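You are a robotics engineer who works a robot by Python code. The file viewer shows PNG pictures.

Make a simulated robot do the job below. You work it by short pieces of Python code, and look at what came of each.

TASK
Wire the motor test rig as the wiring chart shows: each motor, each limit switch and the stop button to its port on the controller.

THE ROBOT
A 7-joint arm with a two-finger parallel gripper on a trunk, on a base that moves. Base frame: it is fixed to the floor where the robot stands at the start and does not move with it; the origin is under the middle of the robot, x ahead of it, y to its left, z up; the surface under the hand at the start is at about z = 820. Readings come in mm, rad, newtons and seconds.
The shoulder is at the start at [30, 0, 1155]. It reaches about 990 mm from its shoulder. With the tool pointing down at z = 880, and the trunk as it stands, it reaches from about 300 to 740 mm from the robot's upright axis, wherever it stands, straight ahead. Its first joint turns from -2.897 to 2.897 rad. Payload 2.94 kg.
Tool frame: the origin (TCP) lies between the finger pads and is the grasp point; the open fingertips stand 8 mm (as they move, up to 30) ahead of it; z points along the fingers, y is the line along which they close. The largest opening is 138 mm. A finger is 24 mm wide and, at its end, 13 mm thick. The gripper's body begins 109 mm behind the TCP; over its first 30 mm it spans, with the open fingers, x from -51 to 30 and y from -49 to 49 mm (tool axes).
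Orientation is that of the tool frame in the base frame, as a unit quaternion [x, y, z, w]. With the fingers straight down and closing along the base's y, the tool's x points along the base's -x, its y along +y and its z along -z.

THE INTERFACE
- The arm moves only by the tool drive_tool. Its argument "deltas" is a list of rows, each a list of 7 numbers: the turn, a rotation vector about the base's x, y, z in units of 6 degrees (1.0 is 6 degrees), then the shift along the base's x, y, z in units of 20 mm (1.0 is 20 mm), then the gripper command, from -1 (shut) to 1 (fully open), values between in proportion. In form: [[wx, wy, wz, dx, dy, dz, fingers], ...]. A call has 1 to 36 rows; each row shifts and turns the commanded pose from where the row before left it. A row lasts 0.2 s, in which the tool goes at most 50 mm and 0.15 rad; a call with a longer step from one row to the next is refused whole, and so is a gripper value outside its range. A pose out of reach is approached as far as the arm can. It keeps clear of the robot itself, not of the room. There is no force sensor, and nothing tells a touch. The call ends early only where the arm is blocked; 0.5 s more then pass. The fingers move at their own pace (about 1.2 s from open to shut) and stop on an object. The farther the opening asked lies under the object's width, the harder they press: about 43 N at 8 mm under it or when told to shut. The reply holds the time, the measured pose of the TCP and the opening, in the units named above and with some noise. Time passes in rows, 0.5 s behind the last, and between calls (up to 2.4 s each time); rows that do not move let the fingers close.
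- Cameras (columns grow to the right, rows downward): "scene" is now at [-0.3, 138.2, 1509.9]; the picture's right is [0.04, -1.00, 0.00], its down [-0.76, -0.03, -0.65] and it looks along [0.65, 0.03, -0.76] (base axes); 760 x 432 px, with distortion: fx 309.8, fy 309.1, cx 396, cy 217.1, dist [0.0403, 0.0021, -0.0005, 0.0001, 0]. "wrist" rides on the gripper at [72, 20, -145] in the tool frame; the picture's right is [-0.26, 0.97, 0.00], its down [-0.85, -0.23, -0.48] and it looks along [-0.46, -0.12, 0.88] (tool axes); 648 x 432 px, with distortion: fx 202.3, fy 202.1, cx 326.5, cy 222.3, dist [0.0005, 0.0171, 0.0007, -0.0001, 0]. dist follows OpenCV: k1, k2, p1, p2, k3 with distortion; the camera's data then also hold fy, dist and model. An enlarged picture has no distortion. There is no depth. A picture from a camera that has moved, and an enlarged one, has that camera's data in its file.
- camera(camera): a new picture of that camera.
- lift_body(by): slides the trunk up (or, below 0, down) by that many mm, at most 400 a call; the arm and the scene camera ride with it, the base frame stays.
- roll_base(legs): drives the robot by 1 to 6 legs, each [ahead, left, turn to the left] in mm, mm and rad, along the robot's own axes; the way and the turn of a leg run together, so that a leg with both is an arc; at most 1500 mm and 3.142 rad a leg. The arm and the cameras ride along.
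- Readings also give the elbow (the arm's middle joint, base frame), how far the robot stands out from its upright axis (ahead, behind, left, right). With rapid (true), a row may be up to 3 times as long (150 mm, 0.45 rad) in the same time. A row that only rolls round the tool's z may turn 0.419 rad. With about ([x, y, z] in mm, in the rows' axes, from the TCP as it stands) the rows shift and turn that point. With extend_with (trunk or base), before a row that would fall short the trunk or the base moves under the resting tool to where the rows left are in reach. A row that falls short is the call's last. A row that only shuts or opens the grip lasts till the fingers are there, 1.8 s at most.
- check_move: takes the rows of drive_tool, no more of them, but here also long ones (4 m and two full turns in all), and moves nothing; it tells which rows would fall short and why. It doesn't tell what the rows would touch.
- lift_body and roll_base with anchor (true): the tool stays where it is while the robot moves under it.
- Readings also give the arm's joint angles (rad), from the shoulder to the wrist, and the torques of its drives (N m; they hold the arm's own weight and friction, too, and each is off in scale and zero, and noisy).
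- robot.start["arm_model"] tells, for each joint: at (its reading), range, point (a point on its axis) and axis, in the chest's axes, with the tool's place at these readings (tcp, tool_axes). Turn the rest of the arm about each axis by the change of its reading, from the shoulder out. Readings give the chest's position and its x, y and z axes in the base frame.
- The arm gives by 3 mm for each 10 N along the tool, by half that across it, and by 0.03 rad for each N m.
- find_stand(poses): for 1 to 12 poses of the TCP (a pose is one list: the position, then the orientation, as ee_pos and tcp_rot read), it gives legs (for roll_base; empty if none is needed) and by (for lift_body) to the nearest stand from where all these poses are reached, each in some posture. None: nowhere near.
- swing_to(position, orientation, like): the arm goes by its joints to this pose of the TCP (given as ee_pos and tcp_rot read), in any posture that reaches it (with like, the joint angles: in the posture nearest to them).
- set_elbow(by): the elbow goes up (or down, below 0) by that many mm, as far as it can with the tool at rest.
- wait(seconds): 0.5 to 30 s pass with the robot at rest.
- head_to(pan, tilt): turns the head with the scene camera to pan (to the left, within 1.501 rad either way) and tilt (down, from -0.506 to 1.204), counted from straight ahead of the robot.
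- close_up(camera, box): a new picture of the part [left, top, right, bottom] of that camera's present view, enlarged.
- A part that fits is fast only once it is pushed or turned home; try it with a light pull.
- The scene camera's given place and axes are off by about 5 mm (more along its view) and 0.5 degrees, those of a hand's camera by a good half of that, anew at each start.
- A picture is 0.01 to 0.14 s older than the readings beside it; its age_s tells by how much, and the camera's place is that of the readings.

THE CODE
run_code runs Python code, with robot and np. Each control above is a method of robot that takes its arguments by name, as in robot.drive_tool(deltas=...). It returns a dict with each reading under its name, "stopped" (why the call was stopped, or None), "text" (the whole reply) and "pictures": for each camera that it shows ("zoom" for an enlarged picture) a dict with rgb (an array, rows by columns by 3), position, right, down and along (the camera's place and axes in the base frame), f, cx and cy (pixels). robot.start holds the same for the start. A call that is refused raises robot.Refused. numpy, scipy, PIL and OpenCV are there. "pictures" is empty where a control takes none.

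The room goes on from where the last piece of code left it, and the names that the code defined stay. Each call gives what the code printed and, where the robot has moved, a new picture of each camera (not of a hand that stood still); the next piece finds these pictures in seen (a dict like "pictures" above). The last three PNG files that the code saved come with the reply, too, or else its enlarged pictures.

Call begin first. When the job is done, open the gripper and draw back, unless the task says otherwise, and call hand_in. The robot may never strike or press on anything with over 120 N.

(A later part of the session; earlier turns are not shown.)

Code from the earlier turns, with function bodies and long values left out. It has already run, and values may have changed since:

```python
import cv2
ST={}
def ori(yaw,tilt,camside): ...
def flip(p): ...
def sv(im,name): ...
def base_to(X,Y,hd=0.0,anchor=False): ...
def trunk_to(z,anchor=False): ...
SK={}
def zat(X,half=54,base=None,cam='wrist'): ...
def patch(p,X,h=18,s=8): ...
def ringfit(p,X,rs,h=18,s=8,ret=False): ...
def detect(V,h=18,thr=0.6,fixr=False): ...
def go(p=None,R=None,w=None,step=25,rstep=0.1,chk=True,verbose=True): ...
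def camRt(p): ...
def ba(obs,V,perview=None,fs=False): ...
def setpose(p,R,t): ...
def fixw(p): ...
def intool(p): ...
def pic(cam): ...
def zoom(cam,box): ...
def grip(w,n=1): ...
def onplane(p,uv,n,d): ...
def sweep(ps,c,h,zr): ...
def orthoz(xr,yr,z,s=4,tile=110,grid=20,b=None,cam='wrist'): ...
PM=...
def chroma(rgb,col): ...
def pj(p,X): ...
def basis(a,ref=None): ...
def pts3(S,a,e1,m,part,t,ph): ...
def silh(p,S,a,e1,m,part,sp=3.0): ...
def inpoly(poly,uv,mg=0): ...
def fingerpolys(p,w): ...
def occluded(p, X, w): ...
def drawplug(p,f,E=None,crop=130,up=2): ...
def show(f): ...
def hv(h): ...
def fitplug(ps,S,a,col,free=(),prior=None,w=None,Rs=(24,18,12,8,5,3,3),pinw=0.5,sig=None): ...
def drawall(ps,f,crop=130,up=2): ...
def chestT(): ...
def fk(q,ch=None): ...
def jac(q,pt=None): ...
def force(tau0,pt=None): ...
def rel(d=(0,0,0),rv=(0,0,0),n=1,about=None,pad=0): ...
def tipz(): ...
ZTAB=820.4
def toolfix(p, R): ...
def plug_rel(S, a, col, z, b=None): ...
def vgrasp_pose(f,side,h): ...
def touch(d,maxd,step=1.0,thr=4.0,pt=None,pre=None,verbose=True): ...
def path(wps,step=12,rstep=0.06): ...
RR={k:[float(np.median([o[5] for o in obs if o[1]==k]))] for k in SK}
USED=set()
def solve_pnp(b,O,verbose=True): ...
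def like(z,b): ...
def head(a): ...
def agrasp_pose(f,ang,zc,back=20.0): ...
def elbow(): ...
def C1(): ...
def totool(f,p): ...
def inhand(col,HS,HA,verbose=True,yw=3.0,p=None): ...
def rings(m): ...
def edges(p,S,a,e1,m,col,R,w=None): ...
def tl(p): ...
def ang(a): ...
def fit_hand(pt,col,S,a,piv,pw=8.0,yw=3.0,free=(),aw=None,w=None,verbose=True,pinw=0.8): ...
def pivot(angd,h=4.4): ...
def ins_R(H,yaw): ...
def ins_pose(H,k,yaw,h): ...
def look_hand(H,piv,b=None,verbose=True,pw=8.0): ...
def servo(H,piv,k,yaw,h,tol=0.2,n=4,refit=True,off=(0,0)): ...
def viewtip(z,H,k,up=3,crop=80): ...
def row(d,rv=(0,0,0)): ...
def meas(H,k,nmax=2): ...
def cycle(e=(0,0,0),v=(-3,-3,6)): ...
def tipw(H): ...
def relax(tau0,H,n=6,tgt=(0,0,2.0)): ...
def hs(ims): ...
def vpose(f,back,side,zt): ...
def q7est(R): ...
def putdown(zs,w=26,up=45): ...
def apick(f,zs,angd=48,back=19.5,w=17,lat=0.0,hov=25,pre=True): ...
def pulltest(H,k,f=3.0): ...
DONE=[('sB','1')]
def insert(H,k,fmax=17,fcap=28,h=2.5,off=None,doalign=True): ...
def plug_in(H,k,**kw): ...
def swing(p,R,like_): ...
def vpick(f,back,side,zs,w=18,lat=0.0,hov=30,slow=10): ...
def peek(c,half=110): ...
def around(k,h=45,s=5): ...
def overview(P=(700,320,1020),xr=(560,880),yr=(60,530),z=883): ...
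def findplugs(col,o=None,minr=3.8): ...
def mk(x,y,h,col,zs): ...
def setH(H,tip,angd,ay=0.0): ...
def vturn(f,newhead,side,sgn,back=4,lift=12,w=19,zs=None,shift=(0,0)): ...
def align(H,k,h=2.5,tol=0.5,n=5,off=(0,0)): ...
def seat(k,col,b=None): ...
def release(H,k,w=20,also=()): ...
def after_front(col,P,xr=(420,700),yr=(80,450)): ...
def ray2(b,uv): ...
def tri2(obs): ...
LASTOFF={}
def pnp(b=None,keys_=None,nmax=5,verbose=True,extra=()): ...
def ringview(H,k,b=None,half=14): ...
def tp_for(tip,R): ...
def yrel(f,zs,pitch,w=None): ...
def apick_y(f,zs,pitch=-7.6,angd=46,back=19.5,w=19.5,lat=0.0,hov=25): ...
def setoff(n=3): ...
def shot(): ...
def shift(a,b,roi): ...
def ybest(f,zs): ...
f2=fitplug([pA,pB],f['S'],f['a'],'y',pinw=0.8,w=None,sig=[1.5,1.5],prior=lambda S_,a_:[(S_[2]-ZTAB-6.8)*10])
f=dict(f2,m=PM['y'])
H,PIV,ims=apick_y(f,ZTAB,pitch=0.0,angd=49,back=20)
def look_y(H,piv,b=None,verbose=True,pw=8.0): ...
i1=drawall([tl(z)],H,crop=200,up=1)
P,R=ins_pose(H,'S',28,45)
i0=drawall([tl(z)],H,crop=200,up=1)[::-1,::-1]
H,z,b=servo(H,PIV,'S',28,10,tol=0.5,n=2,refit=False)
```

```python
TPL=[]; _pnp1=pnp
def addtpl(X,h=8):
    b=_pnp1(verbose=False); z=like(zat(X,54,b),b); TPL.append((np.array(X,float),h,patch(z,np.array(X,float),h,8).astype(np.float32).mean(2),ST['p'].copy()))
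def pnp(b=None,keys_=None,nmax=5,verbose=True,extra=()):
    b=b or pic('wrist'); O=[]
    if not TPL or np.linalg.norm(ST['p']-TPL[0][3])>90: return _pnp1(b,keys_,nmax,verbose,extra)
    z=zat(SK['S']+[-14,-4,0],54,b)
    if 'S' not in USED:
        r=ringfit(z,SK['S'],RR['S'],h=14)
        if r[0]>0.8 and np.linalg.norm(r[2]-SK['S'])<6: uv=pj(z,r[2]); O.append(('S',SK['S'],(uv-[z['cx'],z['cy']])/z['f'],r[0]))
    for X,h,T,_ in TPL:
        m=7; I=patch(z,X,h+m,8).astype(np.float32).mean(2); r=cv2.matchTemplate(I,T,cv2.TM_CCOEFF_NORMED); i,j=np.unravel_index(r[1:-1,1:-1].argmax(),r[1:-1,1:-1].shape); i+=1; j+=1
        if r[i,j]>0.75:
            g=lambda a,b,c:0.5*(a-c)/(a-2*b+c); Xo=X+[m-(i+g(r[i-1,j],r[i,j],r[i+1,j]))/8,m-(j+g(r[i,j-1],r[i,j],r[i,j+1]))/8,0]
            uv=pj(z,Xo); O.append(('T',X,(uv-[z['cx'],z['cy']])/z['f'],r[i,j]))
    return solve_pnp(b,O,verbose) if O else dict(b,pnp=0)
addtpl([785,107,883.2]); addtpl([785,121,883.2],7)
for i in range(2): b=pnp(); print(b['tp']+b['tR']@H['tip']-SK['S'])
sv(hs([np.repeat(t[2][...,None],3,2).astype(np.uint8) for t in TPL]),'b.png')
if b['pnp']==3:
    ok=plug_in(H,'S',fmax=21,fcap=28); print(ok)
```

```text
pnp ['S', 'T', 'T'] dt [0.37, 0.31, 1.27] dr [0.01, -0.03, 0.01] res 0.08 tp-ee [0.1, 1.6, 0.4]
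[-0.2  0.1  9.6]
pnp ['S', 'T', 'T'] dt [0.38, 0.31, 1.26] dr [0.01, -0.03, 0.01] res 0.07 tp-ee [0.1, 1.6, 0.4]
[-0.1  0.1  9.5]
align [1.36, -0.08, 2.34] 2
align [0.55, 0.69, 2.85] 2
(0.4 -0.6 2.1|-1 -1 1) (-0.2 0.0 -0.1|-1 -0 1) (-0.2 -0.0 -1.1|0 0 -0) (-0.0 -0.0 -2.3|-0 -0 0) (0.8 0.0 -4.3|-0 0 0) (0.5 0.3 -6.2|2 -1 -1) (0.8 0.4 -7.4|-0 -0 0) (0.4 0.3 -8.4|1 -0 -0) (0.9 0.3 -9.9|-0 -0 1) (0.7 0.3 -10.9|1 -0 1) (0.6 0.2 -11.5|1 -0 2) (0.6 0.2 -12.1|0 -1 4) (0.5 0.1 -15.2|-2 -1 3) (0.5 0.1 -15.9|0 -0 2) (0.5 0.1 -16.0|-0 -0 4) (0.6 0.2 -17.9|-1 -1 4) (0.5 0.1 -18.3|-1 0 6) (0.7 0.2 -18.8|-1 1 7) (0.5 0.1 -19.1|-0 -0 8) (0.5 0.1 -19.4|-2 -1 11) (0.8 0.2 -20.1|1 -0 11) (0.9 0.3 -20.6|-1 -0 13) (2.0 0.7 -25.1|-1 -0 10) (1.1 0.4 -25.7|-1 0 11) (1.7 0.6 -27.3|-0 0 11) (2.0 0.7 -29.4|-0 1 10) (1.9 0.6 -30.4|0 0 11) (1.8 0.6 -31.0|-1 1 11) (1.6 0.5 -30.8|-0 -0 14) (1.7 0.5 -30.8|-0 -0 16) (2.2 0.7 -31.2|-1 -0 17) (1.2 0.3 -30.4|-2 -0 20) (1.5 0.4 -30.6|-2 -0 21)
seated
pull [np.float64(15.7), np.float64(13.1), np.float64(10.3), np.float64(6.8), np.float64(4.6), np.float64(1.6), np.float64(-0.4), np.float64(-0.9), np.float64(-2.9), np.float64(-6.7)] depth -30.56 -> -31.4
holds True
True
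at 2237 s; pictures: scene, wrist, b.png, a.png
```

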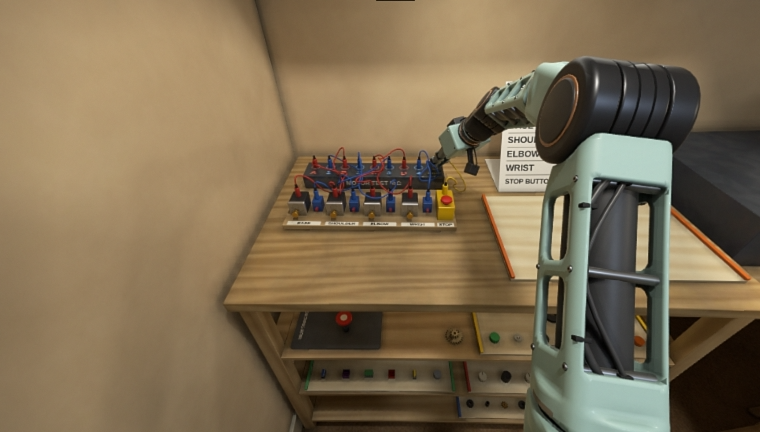

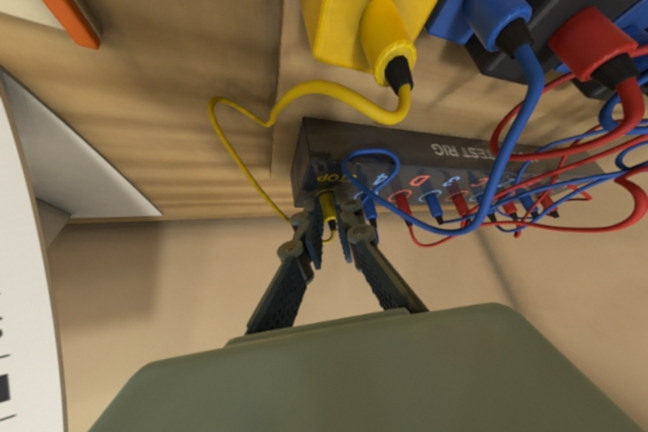

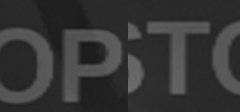

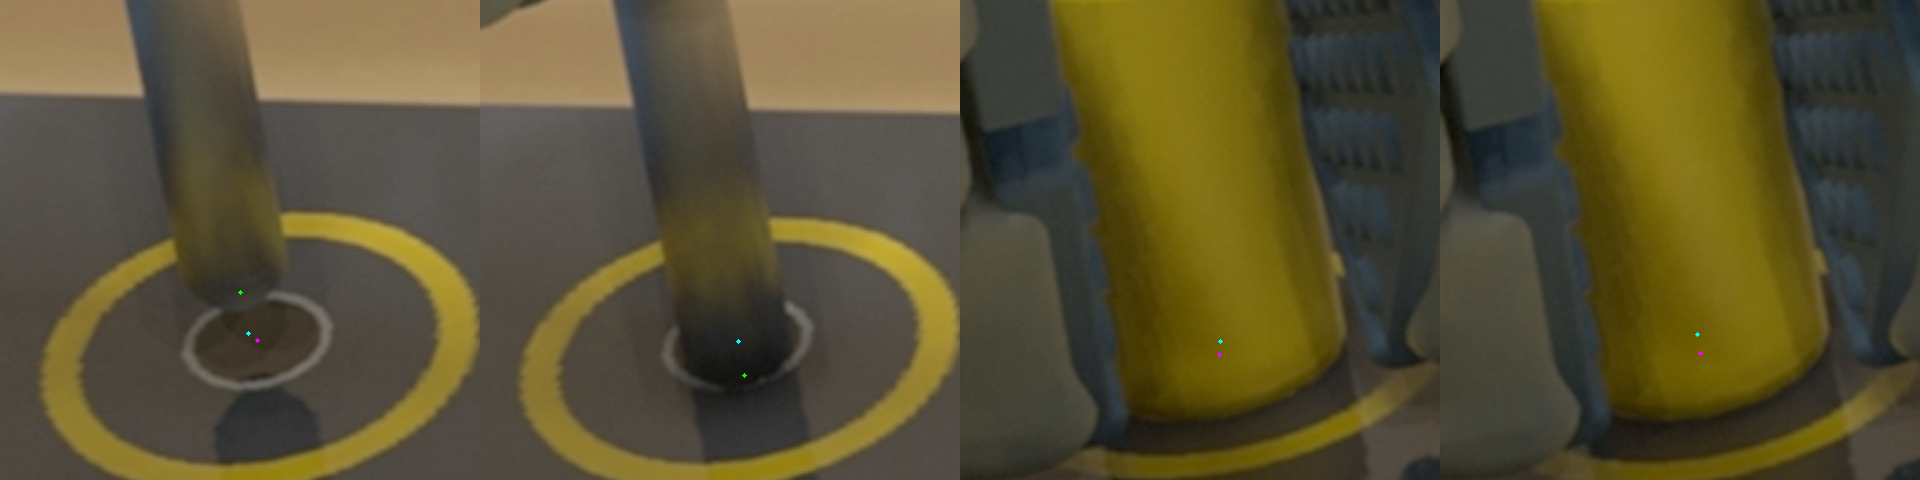

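```python
relax(ST['tau0'],H,n=8); grip(20); USED.add('S'); DONE.append(('st','S')); d=-ST['R'][:,2]
z1=zat(SK['S']+[0,0,15])
rel(d*25+[0,0,8],n=5); z2=zat(SK['S']+[0,0,12]); z3=zat(SK['st']+[0,0,8])
rel(d*25+[0,0,30],n=6); rel(d*15+[0,0,25],n=3); TPL.clear(); FORCE=set()
sv(hs([flip(z1),flip(z2),flip(z3)]),'a.png')
go([720,120,1070],ori(0,25,-1),step=15); base_to(22,165,anchor=True); trunk_to(1120,anchor=True)
go([690,270,1075],ori(0,-6,-1),w=138,step=18); b=pic('wrist')
sv(orthoz((590,890),(0,540),883,s=3.2,tile=150,grid=0,b=b),'b.png')
```

```text
relaxed [0.1 0.1 1.5]
width 19.7
at [ 719.7  121.6 1070. ] err [ 0.3 -1.6  0. ] [0.3 0.1 0.2] w 19.7 q [-0.18, 0.5, -0.16, 1.08, 0.05, 1.12, 0.06]
base (array([ 24.1, 165.9]), 0.011999999999999955) tcp [ 720.   121.6 1069.5]
chest 1116.9 tcp [ 720.1  121.4 1067.2]
at [ 688.4  269.2 1077.2] err [ 1.6  0.8 -2.2] [ 0.2 -0.1 -0.1] w 137.8 q [-0.17, 1.06, -0.13, 0.39, 0.13, 1.81, 0.13]
at 2253 s; pictures: scene, wrist, a.png, b.png
```

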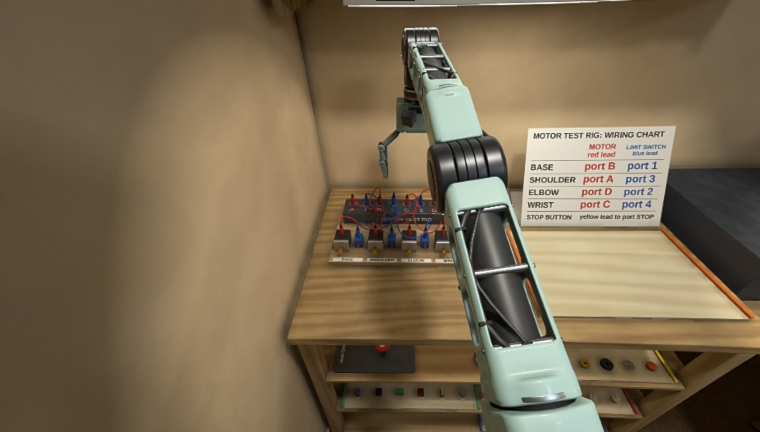

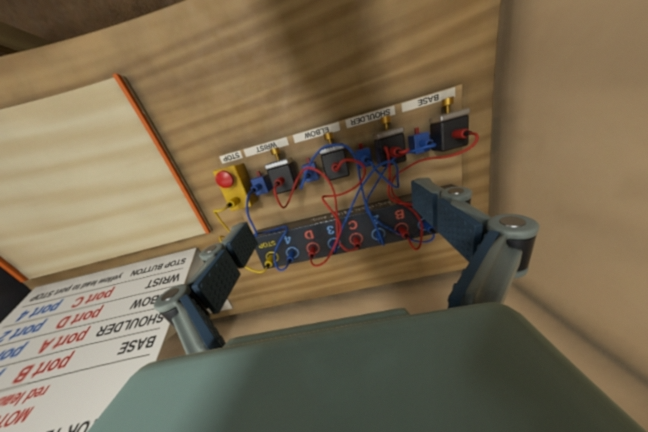

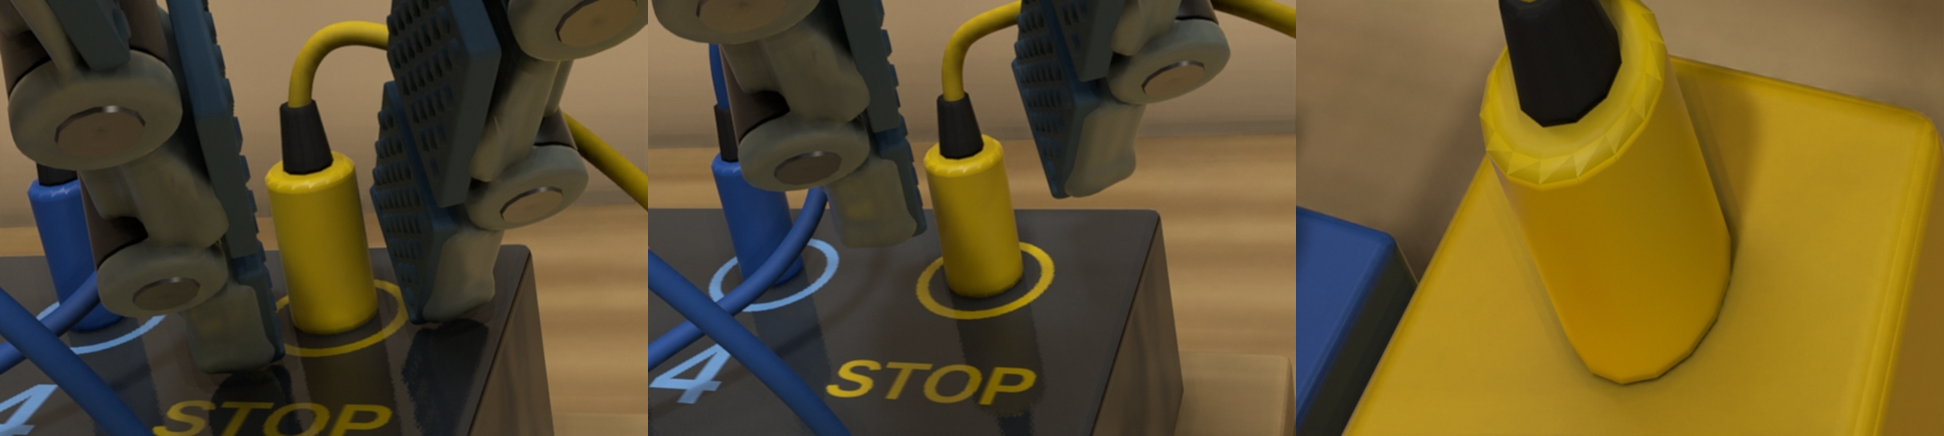

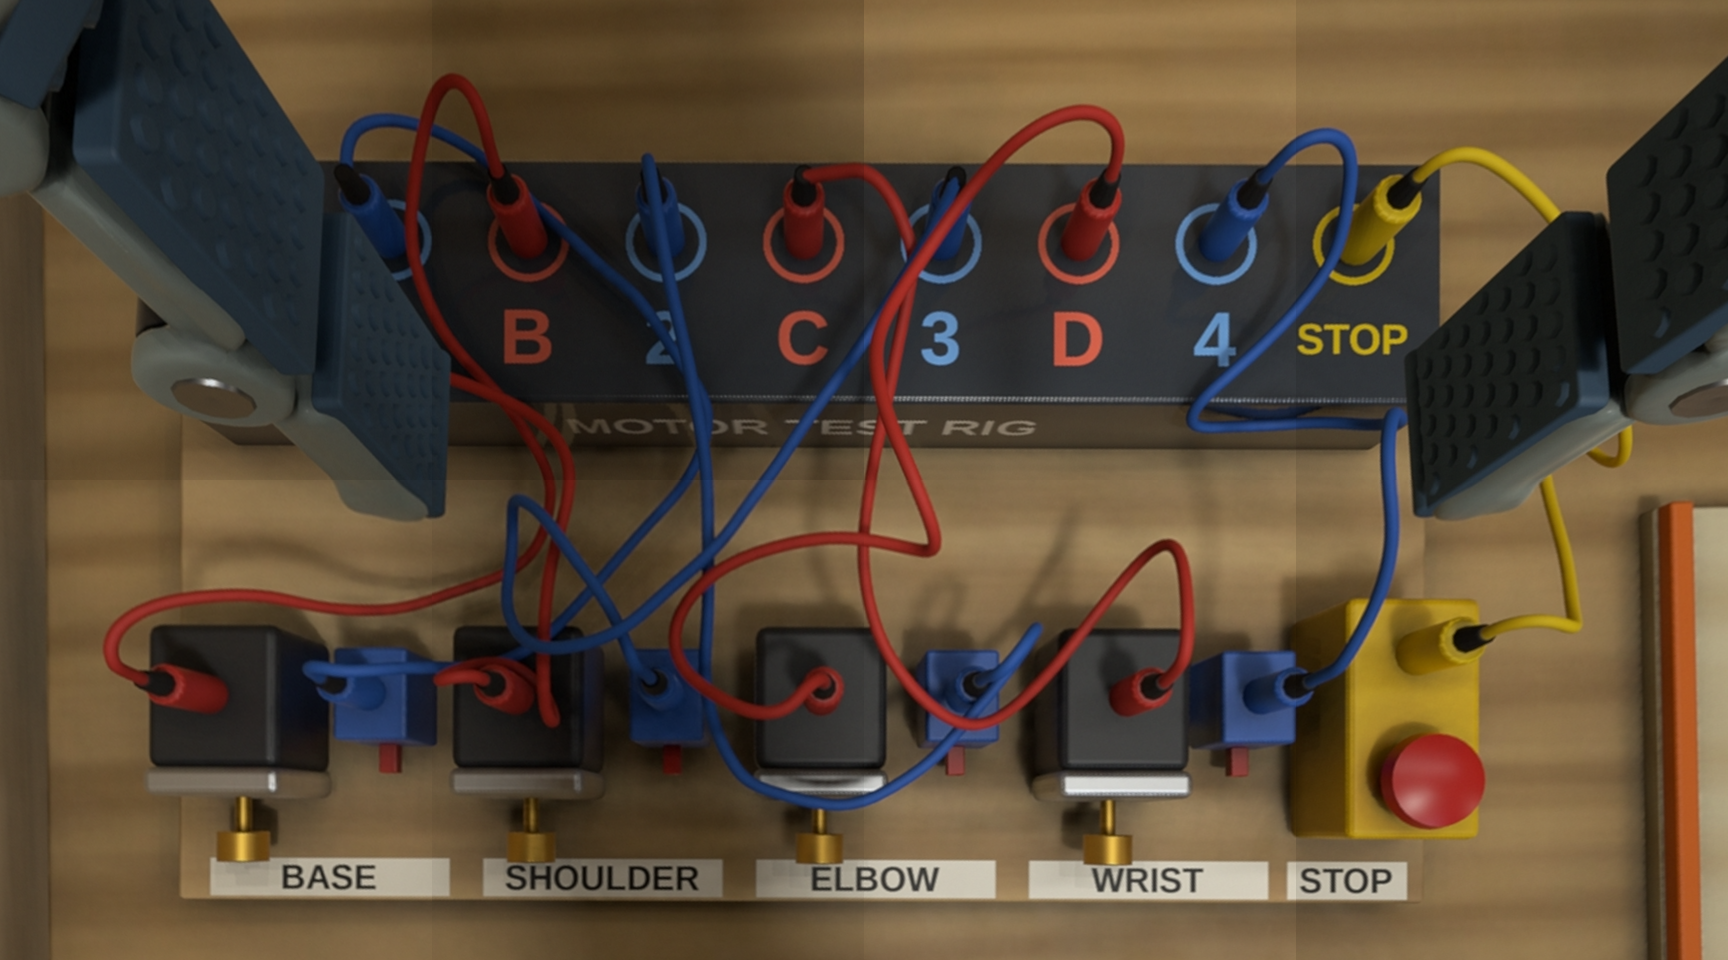

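```python
go([600,300,1090],ori(0,15,-1),step=18); base_to(-50,165,anchor=True)
tiles={}
def tile(k,b):
    z=zat(SK[k]+[0,0,13],30,b); c=np.ravel(pj(z,SK[k]+[0,0,13])); up=np.ravel(pj(z,SK[k]+[0,0,33]))-c; s=95/np.linalg.norm(up)
    A=cv2.getRotationMatrix2D((float(c[0]),float(c[1])),float(np.degrees(np.arctan2(up[0],-up[1]))),float(s)); A[:,2]+=np.array([105,135])-c
    im=cv2.warpAffine(z['rgb'],A,(210,280),flags=cv2.INTER_CUBIC); im=(255*(im/255.)**0.8).astype(np.uint8); cv2.putText(im,k,(4,18),0,0.6,(255,255,255),2); return im
for Y,ks in ((385,['A','1','B','2','mB','sB','mS','sS']),(200,['C','3','D','4','S','mE','sE','mW','sW','st'])):
    go([600,Y,965],ori(0,36,-1),w=138,step=15); b=pic('wrist')
    for k in ks: tiles[k]=tile(k,b)
sv(np.vstack([np.hstack([tiles[k] for k in r]) for r in (['A','1','B','2','C','3','D','4','S'],['mB','sB','mS','sS','mE','sE','mW','sW','st'])]),'a.png')
```

```text
at [ 601.5  299.7 1089.4] err [-1.5  0.3  0.6] [-0.5  0.2  0. ] w 137.8 q [-0.4, 0.35, -0.18, 1.6, 0.0, 0.94, 0.25]
base (array([-51.6, 165.3]), 0.013999999999999957) tcp [ 599.   299.7 1089.2]
at [601.3 385.1 965.9] err [-1.3 -0.1 -0.9] [ 0.2 -0.4  0.1] w 137.8 q [-0.72, 0.64, -0.4, 1.7, -0.15, 0.27, 0.61]
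at [599.2 201.7 964.6] err [ 0.8 -1.7  0.4] [-0.4  0.  -0.2] w 137.8 q [-0.09, 0.5, -0.04, 1.91, -0.18, 0.1, 0.25]
at 2263 s; pictures: scene, wrist, a.png
```

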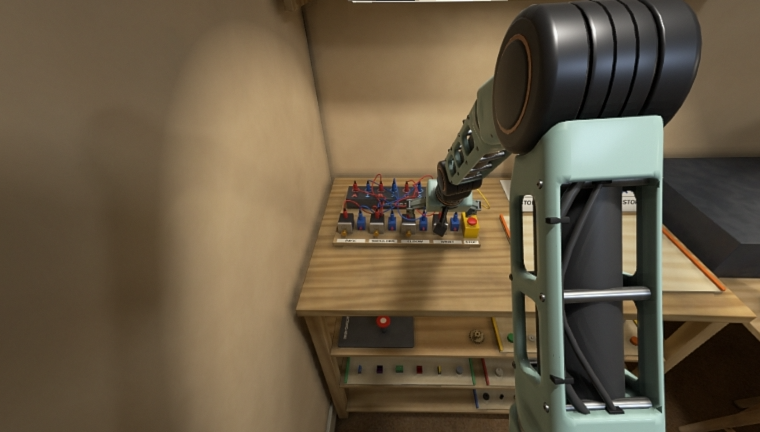

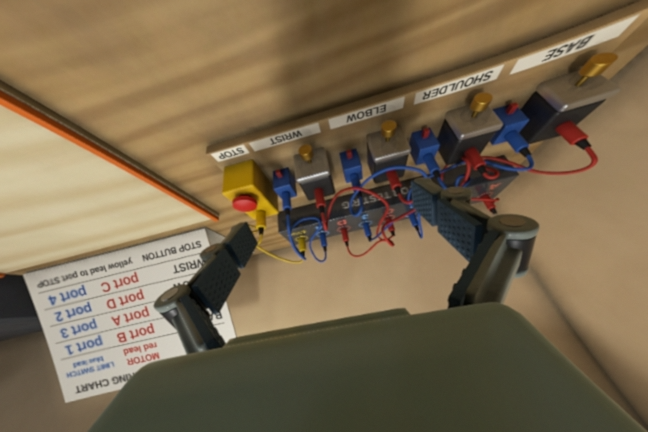

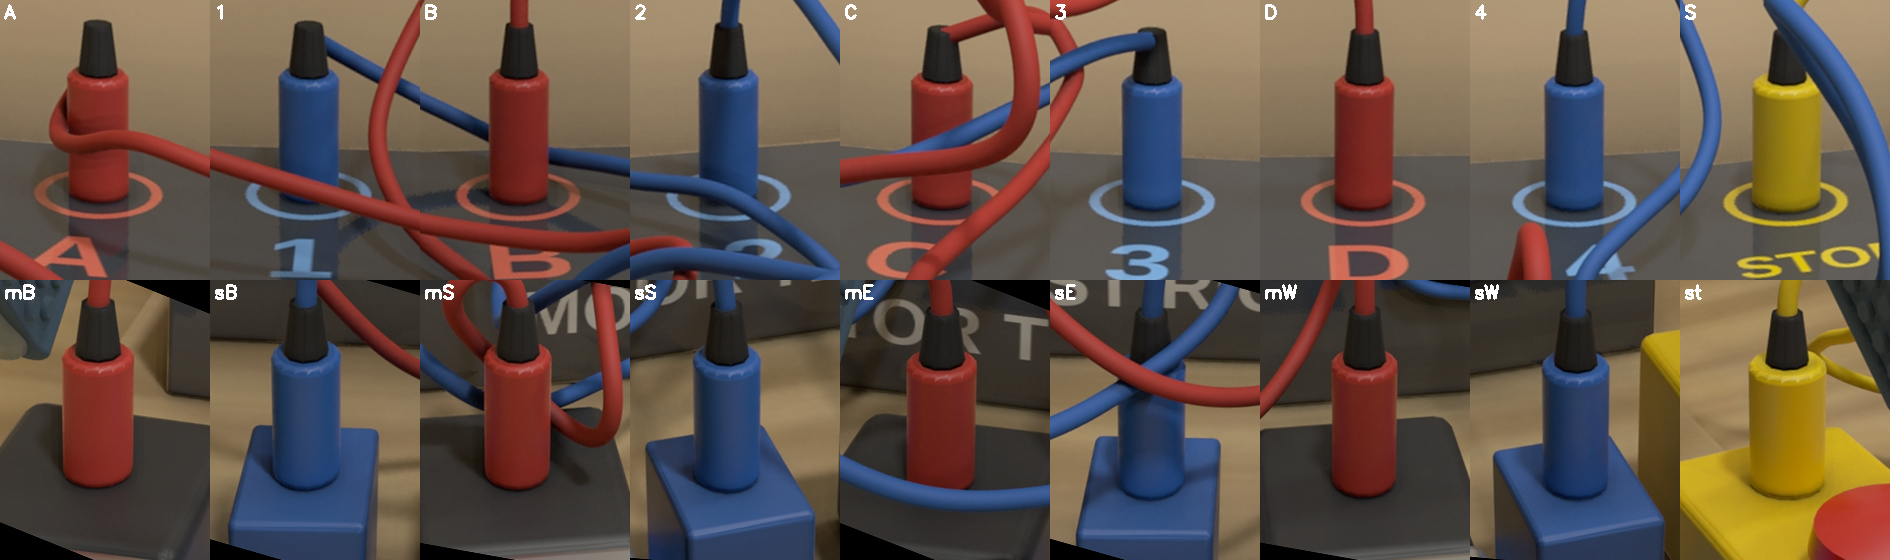

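```python
go([540,150,1060],ori(0,15,-1),step=15); go([440,20,1130],ori(0,0,-1),w=138,step=18)
robot.wait(seconds=3.0)
i1=peek([740,270,890],85); i2=peek([800,-290,940],85)
sv(hs([i1,i2]),'a.png'); print(ST['p'],ST['w'])
```

```text
at [ 540.3  149.1 1059.7] err [-0.3  0.9  0.3] [-0.1  0.5 -0. ] w 137.8 q [0.16, 0.37, 0.14, 1.67, -0.06, 0.84, 0.01]
at [ 439.8   20.3 1128.1] err [ 0.2 -0.3  1.9] [ 0.1 -0.  -0.3] w 137.8 q [0.37, 0.29, 0.07, 1.54, -0.02, 1.31, -0.29]
[ 439.8   20.3 1128.1] 137.8
at 2272 s; pictures: scene, wrist, a.png
```

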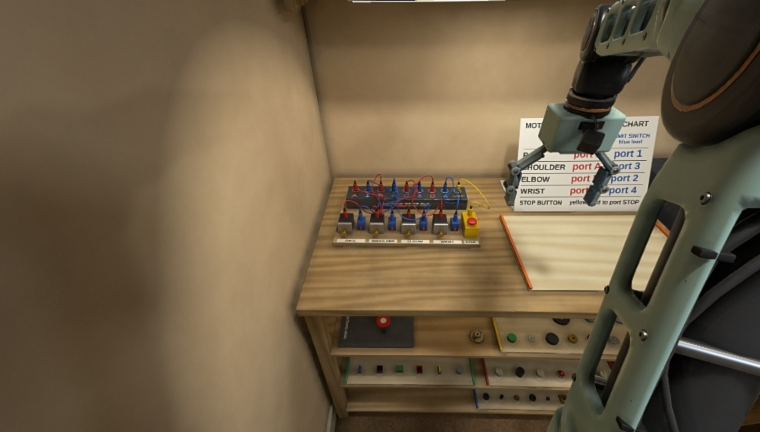

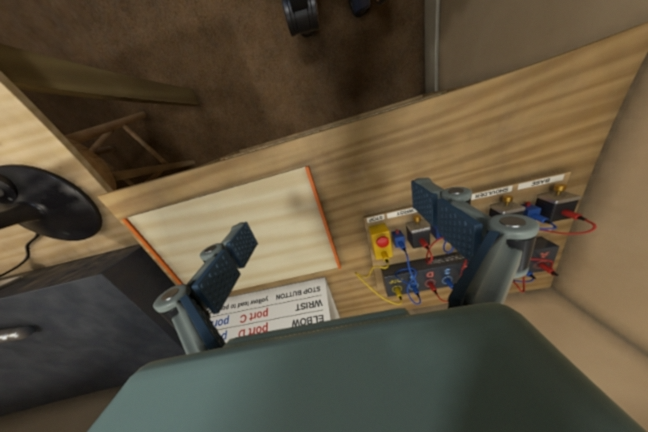

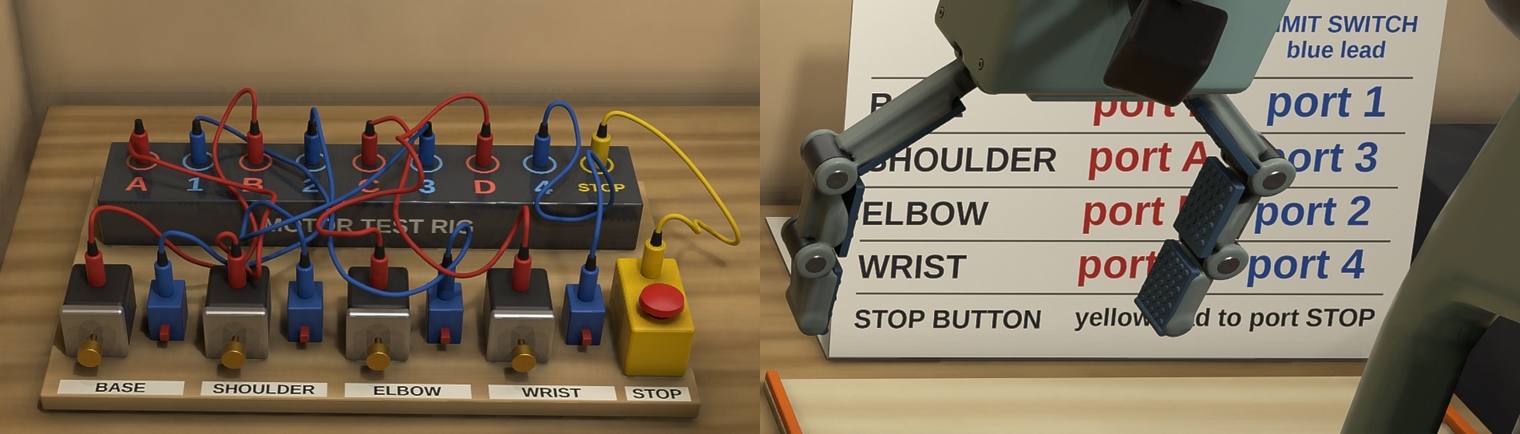

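Request:
hand_in()

```text
Handed in.
```

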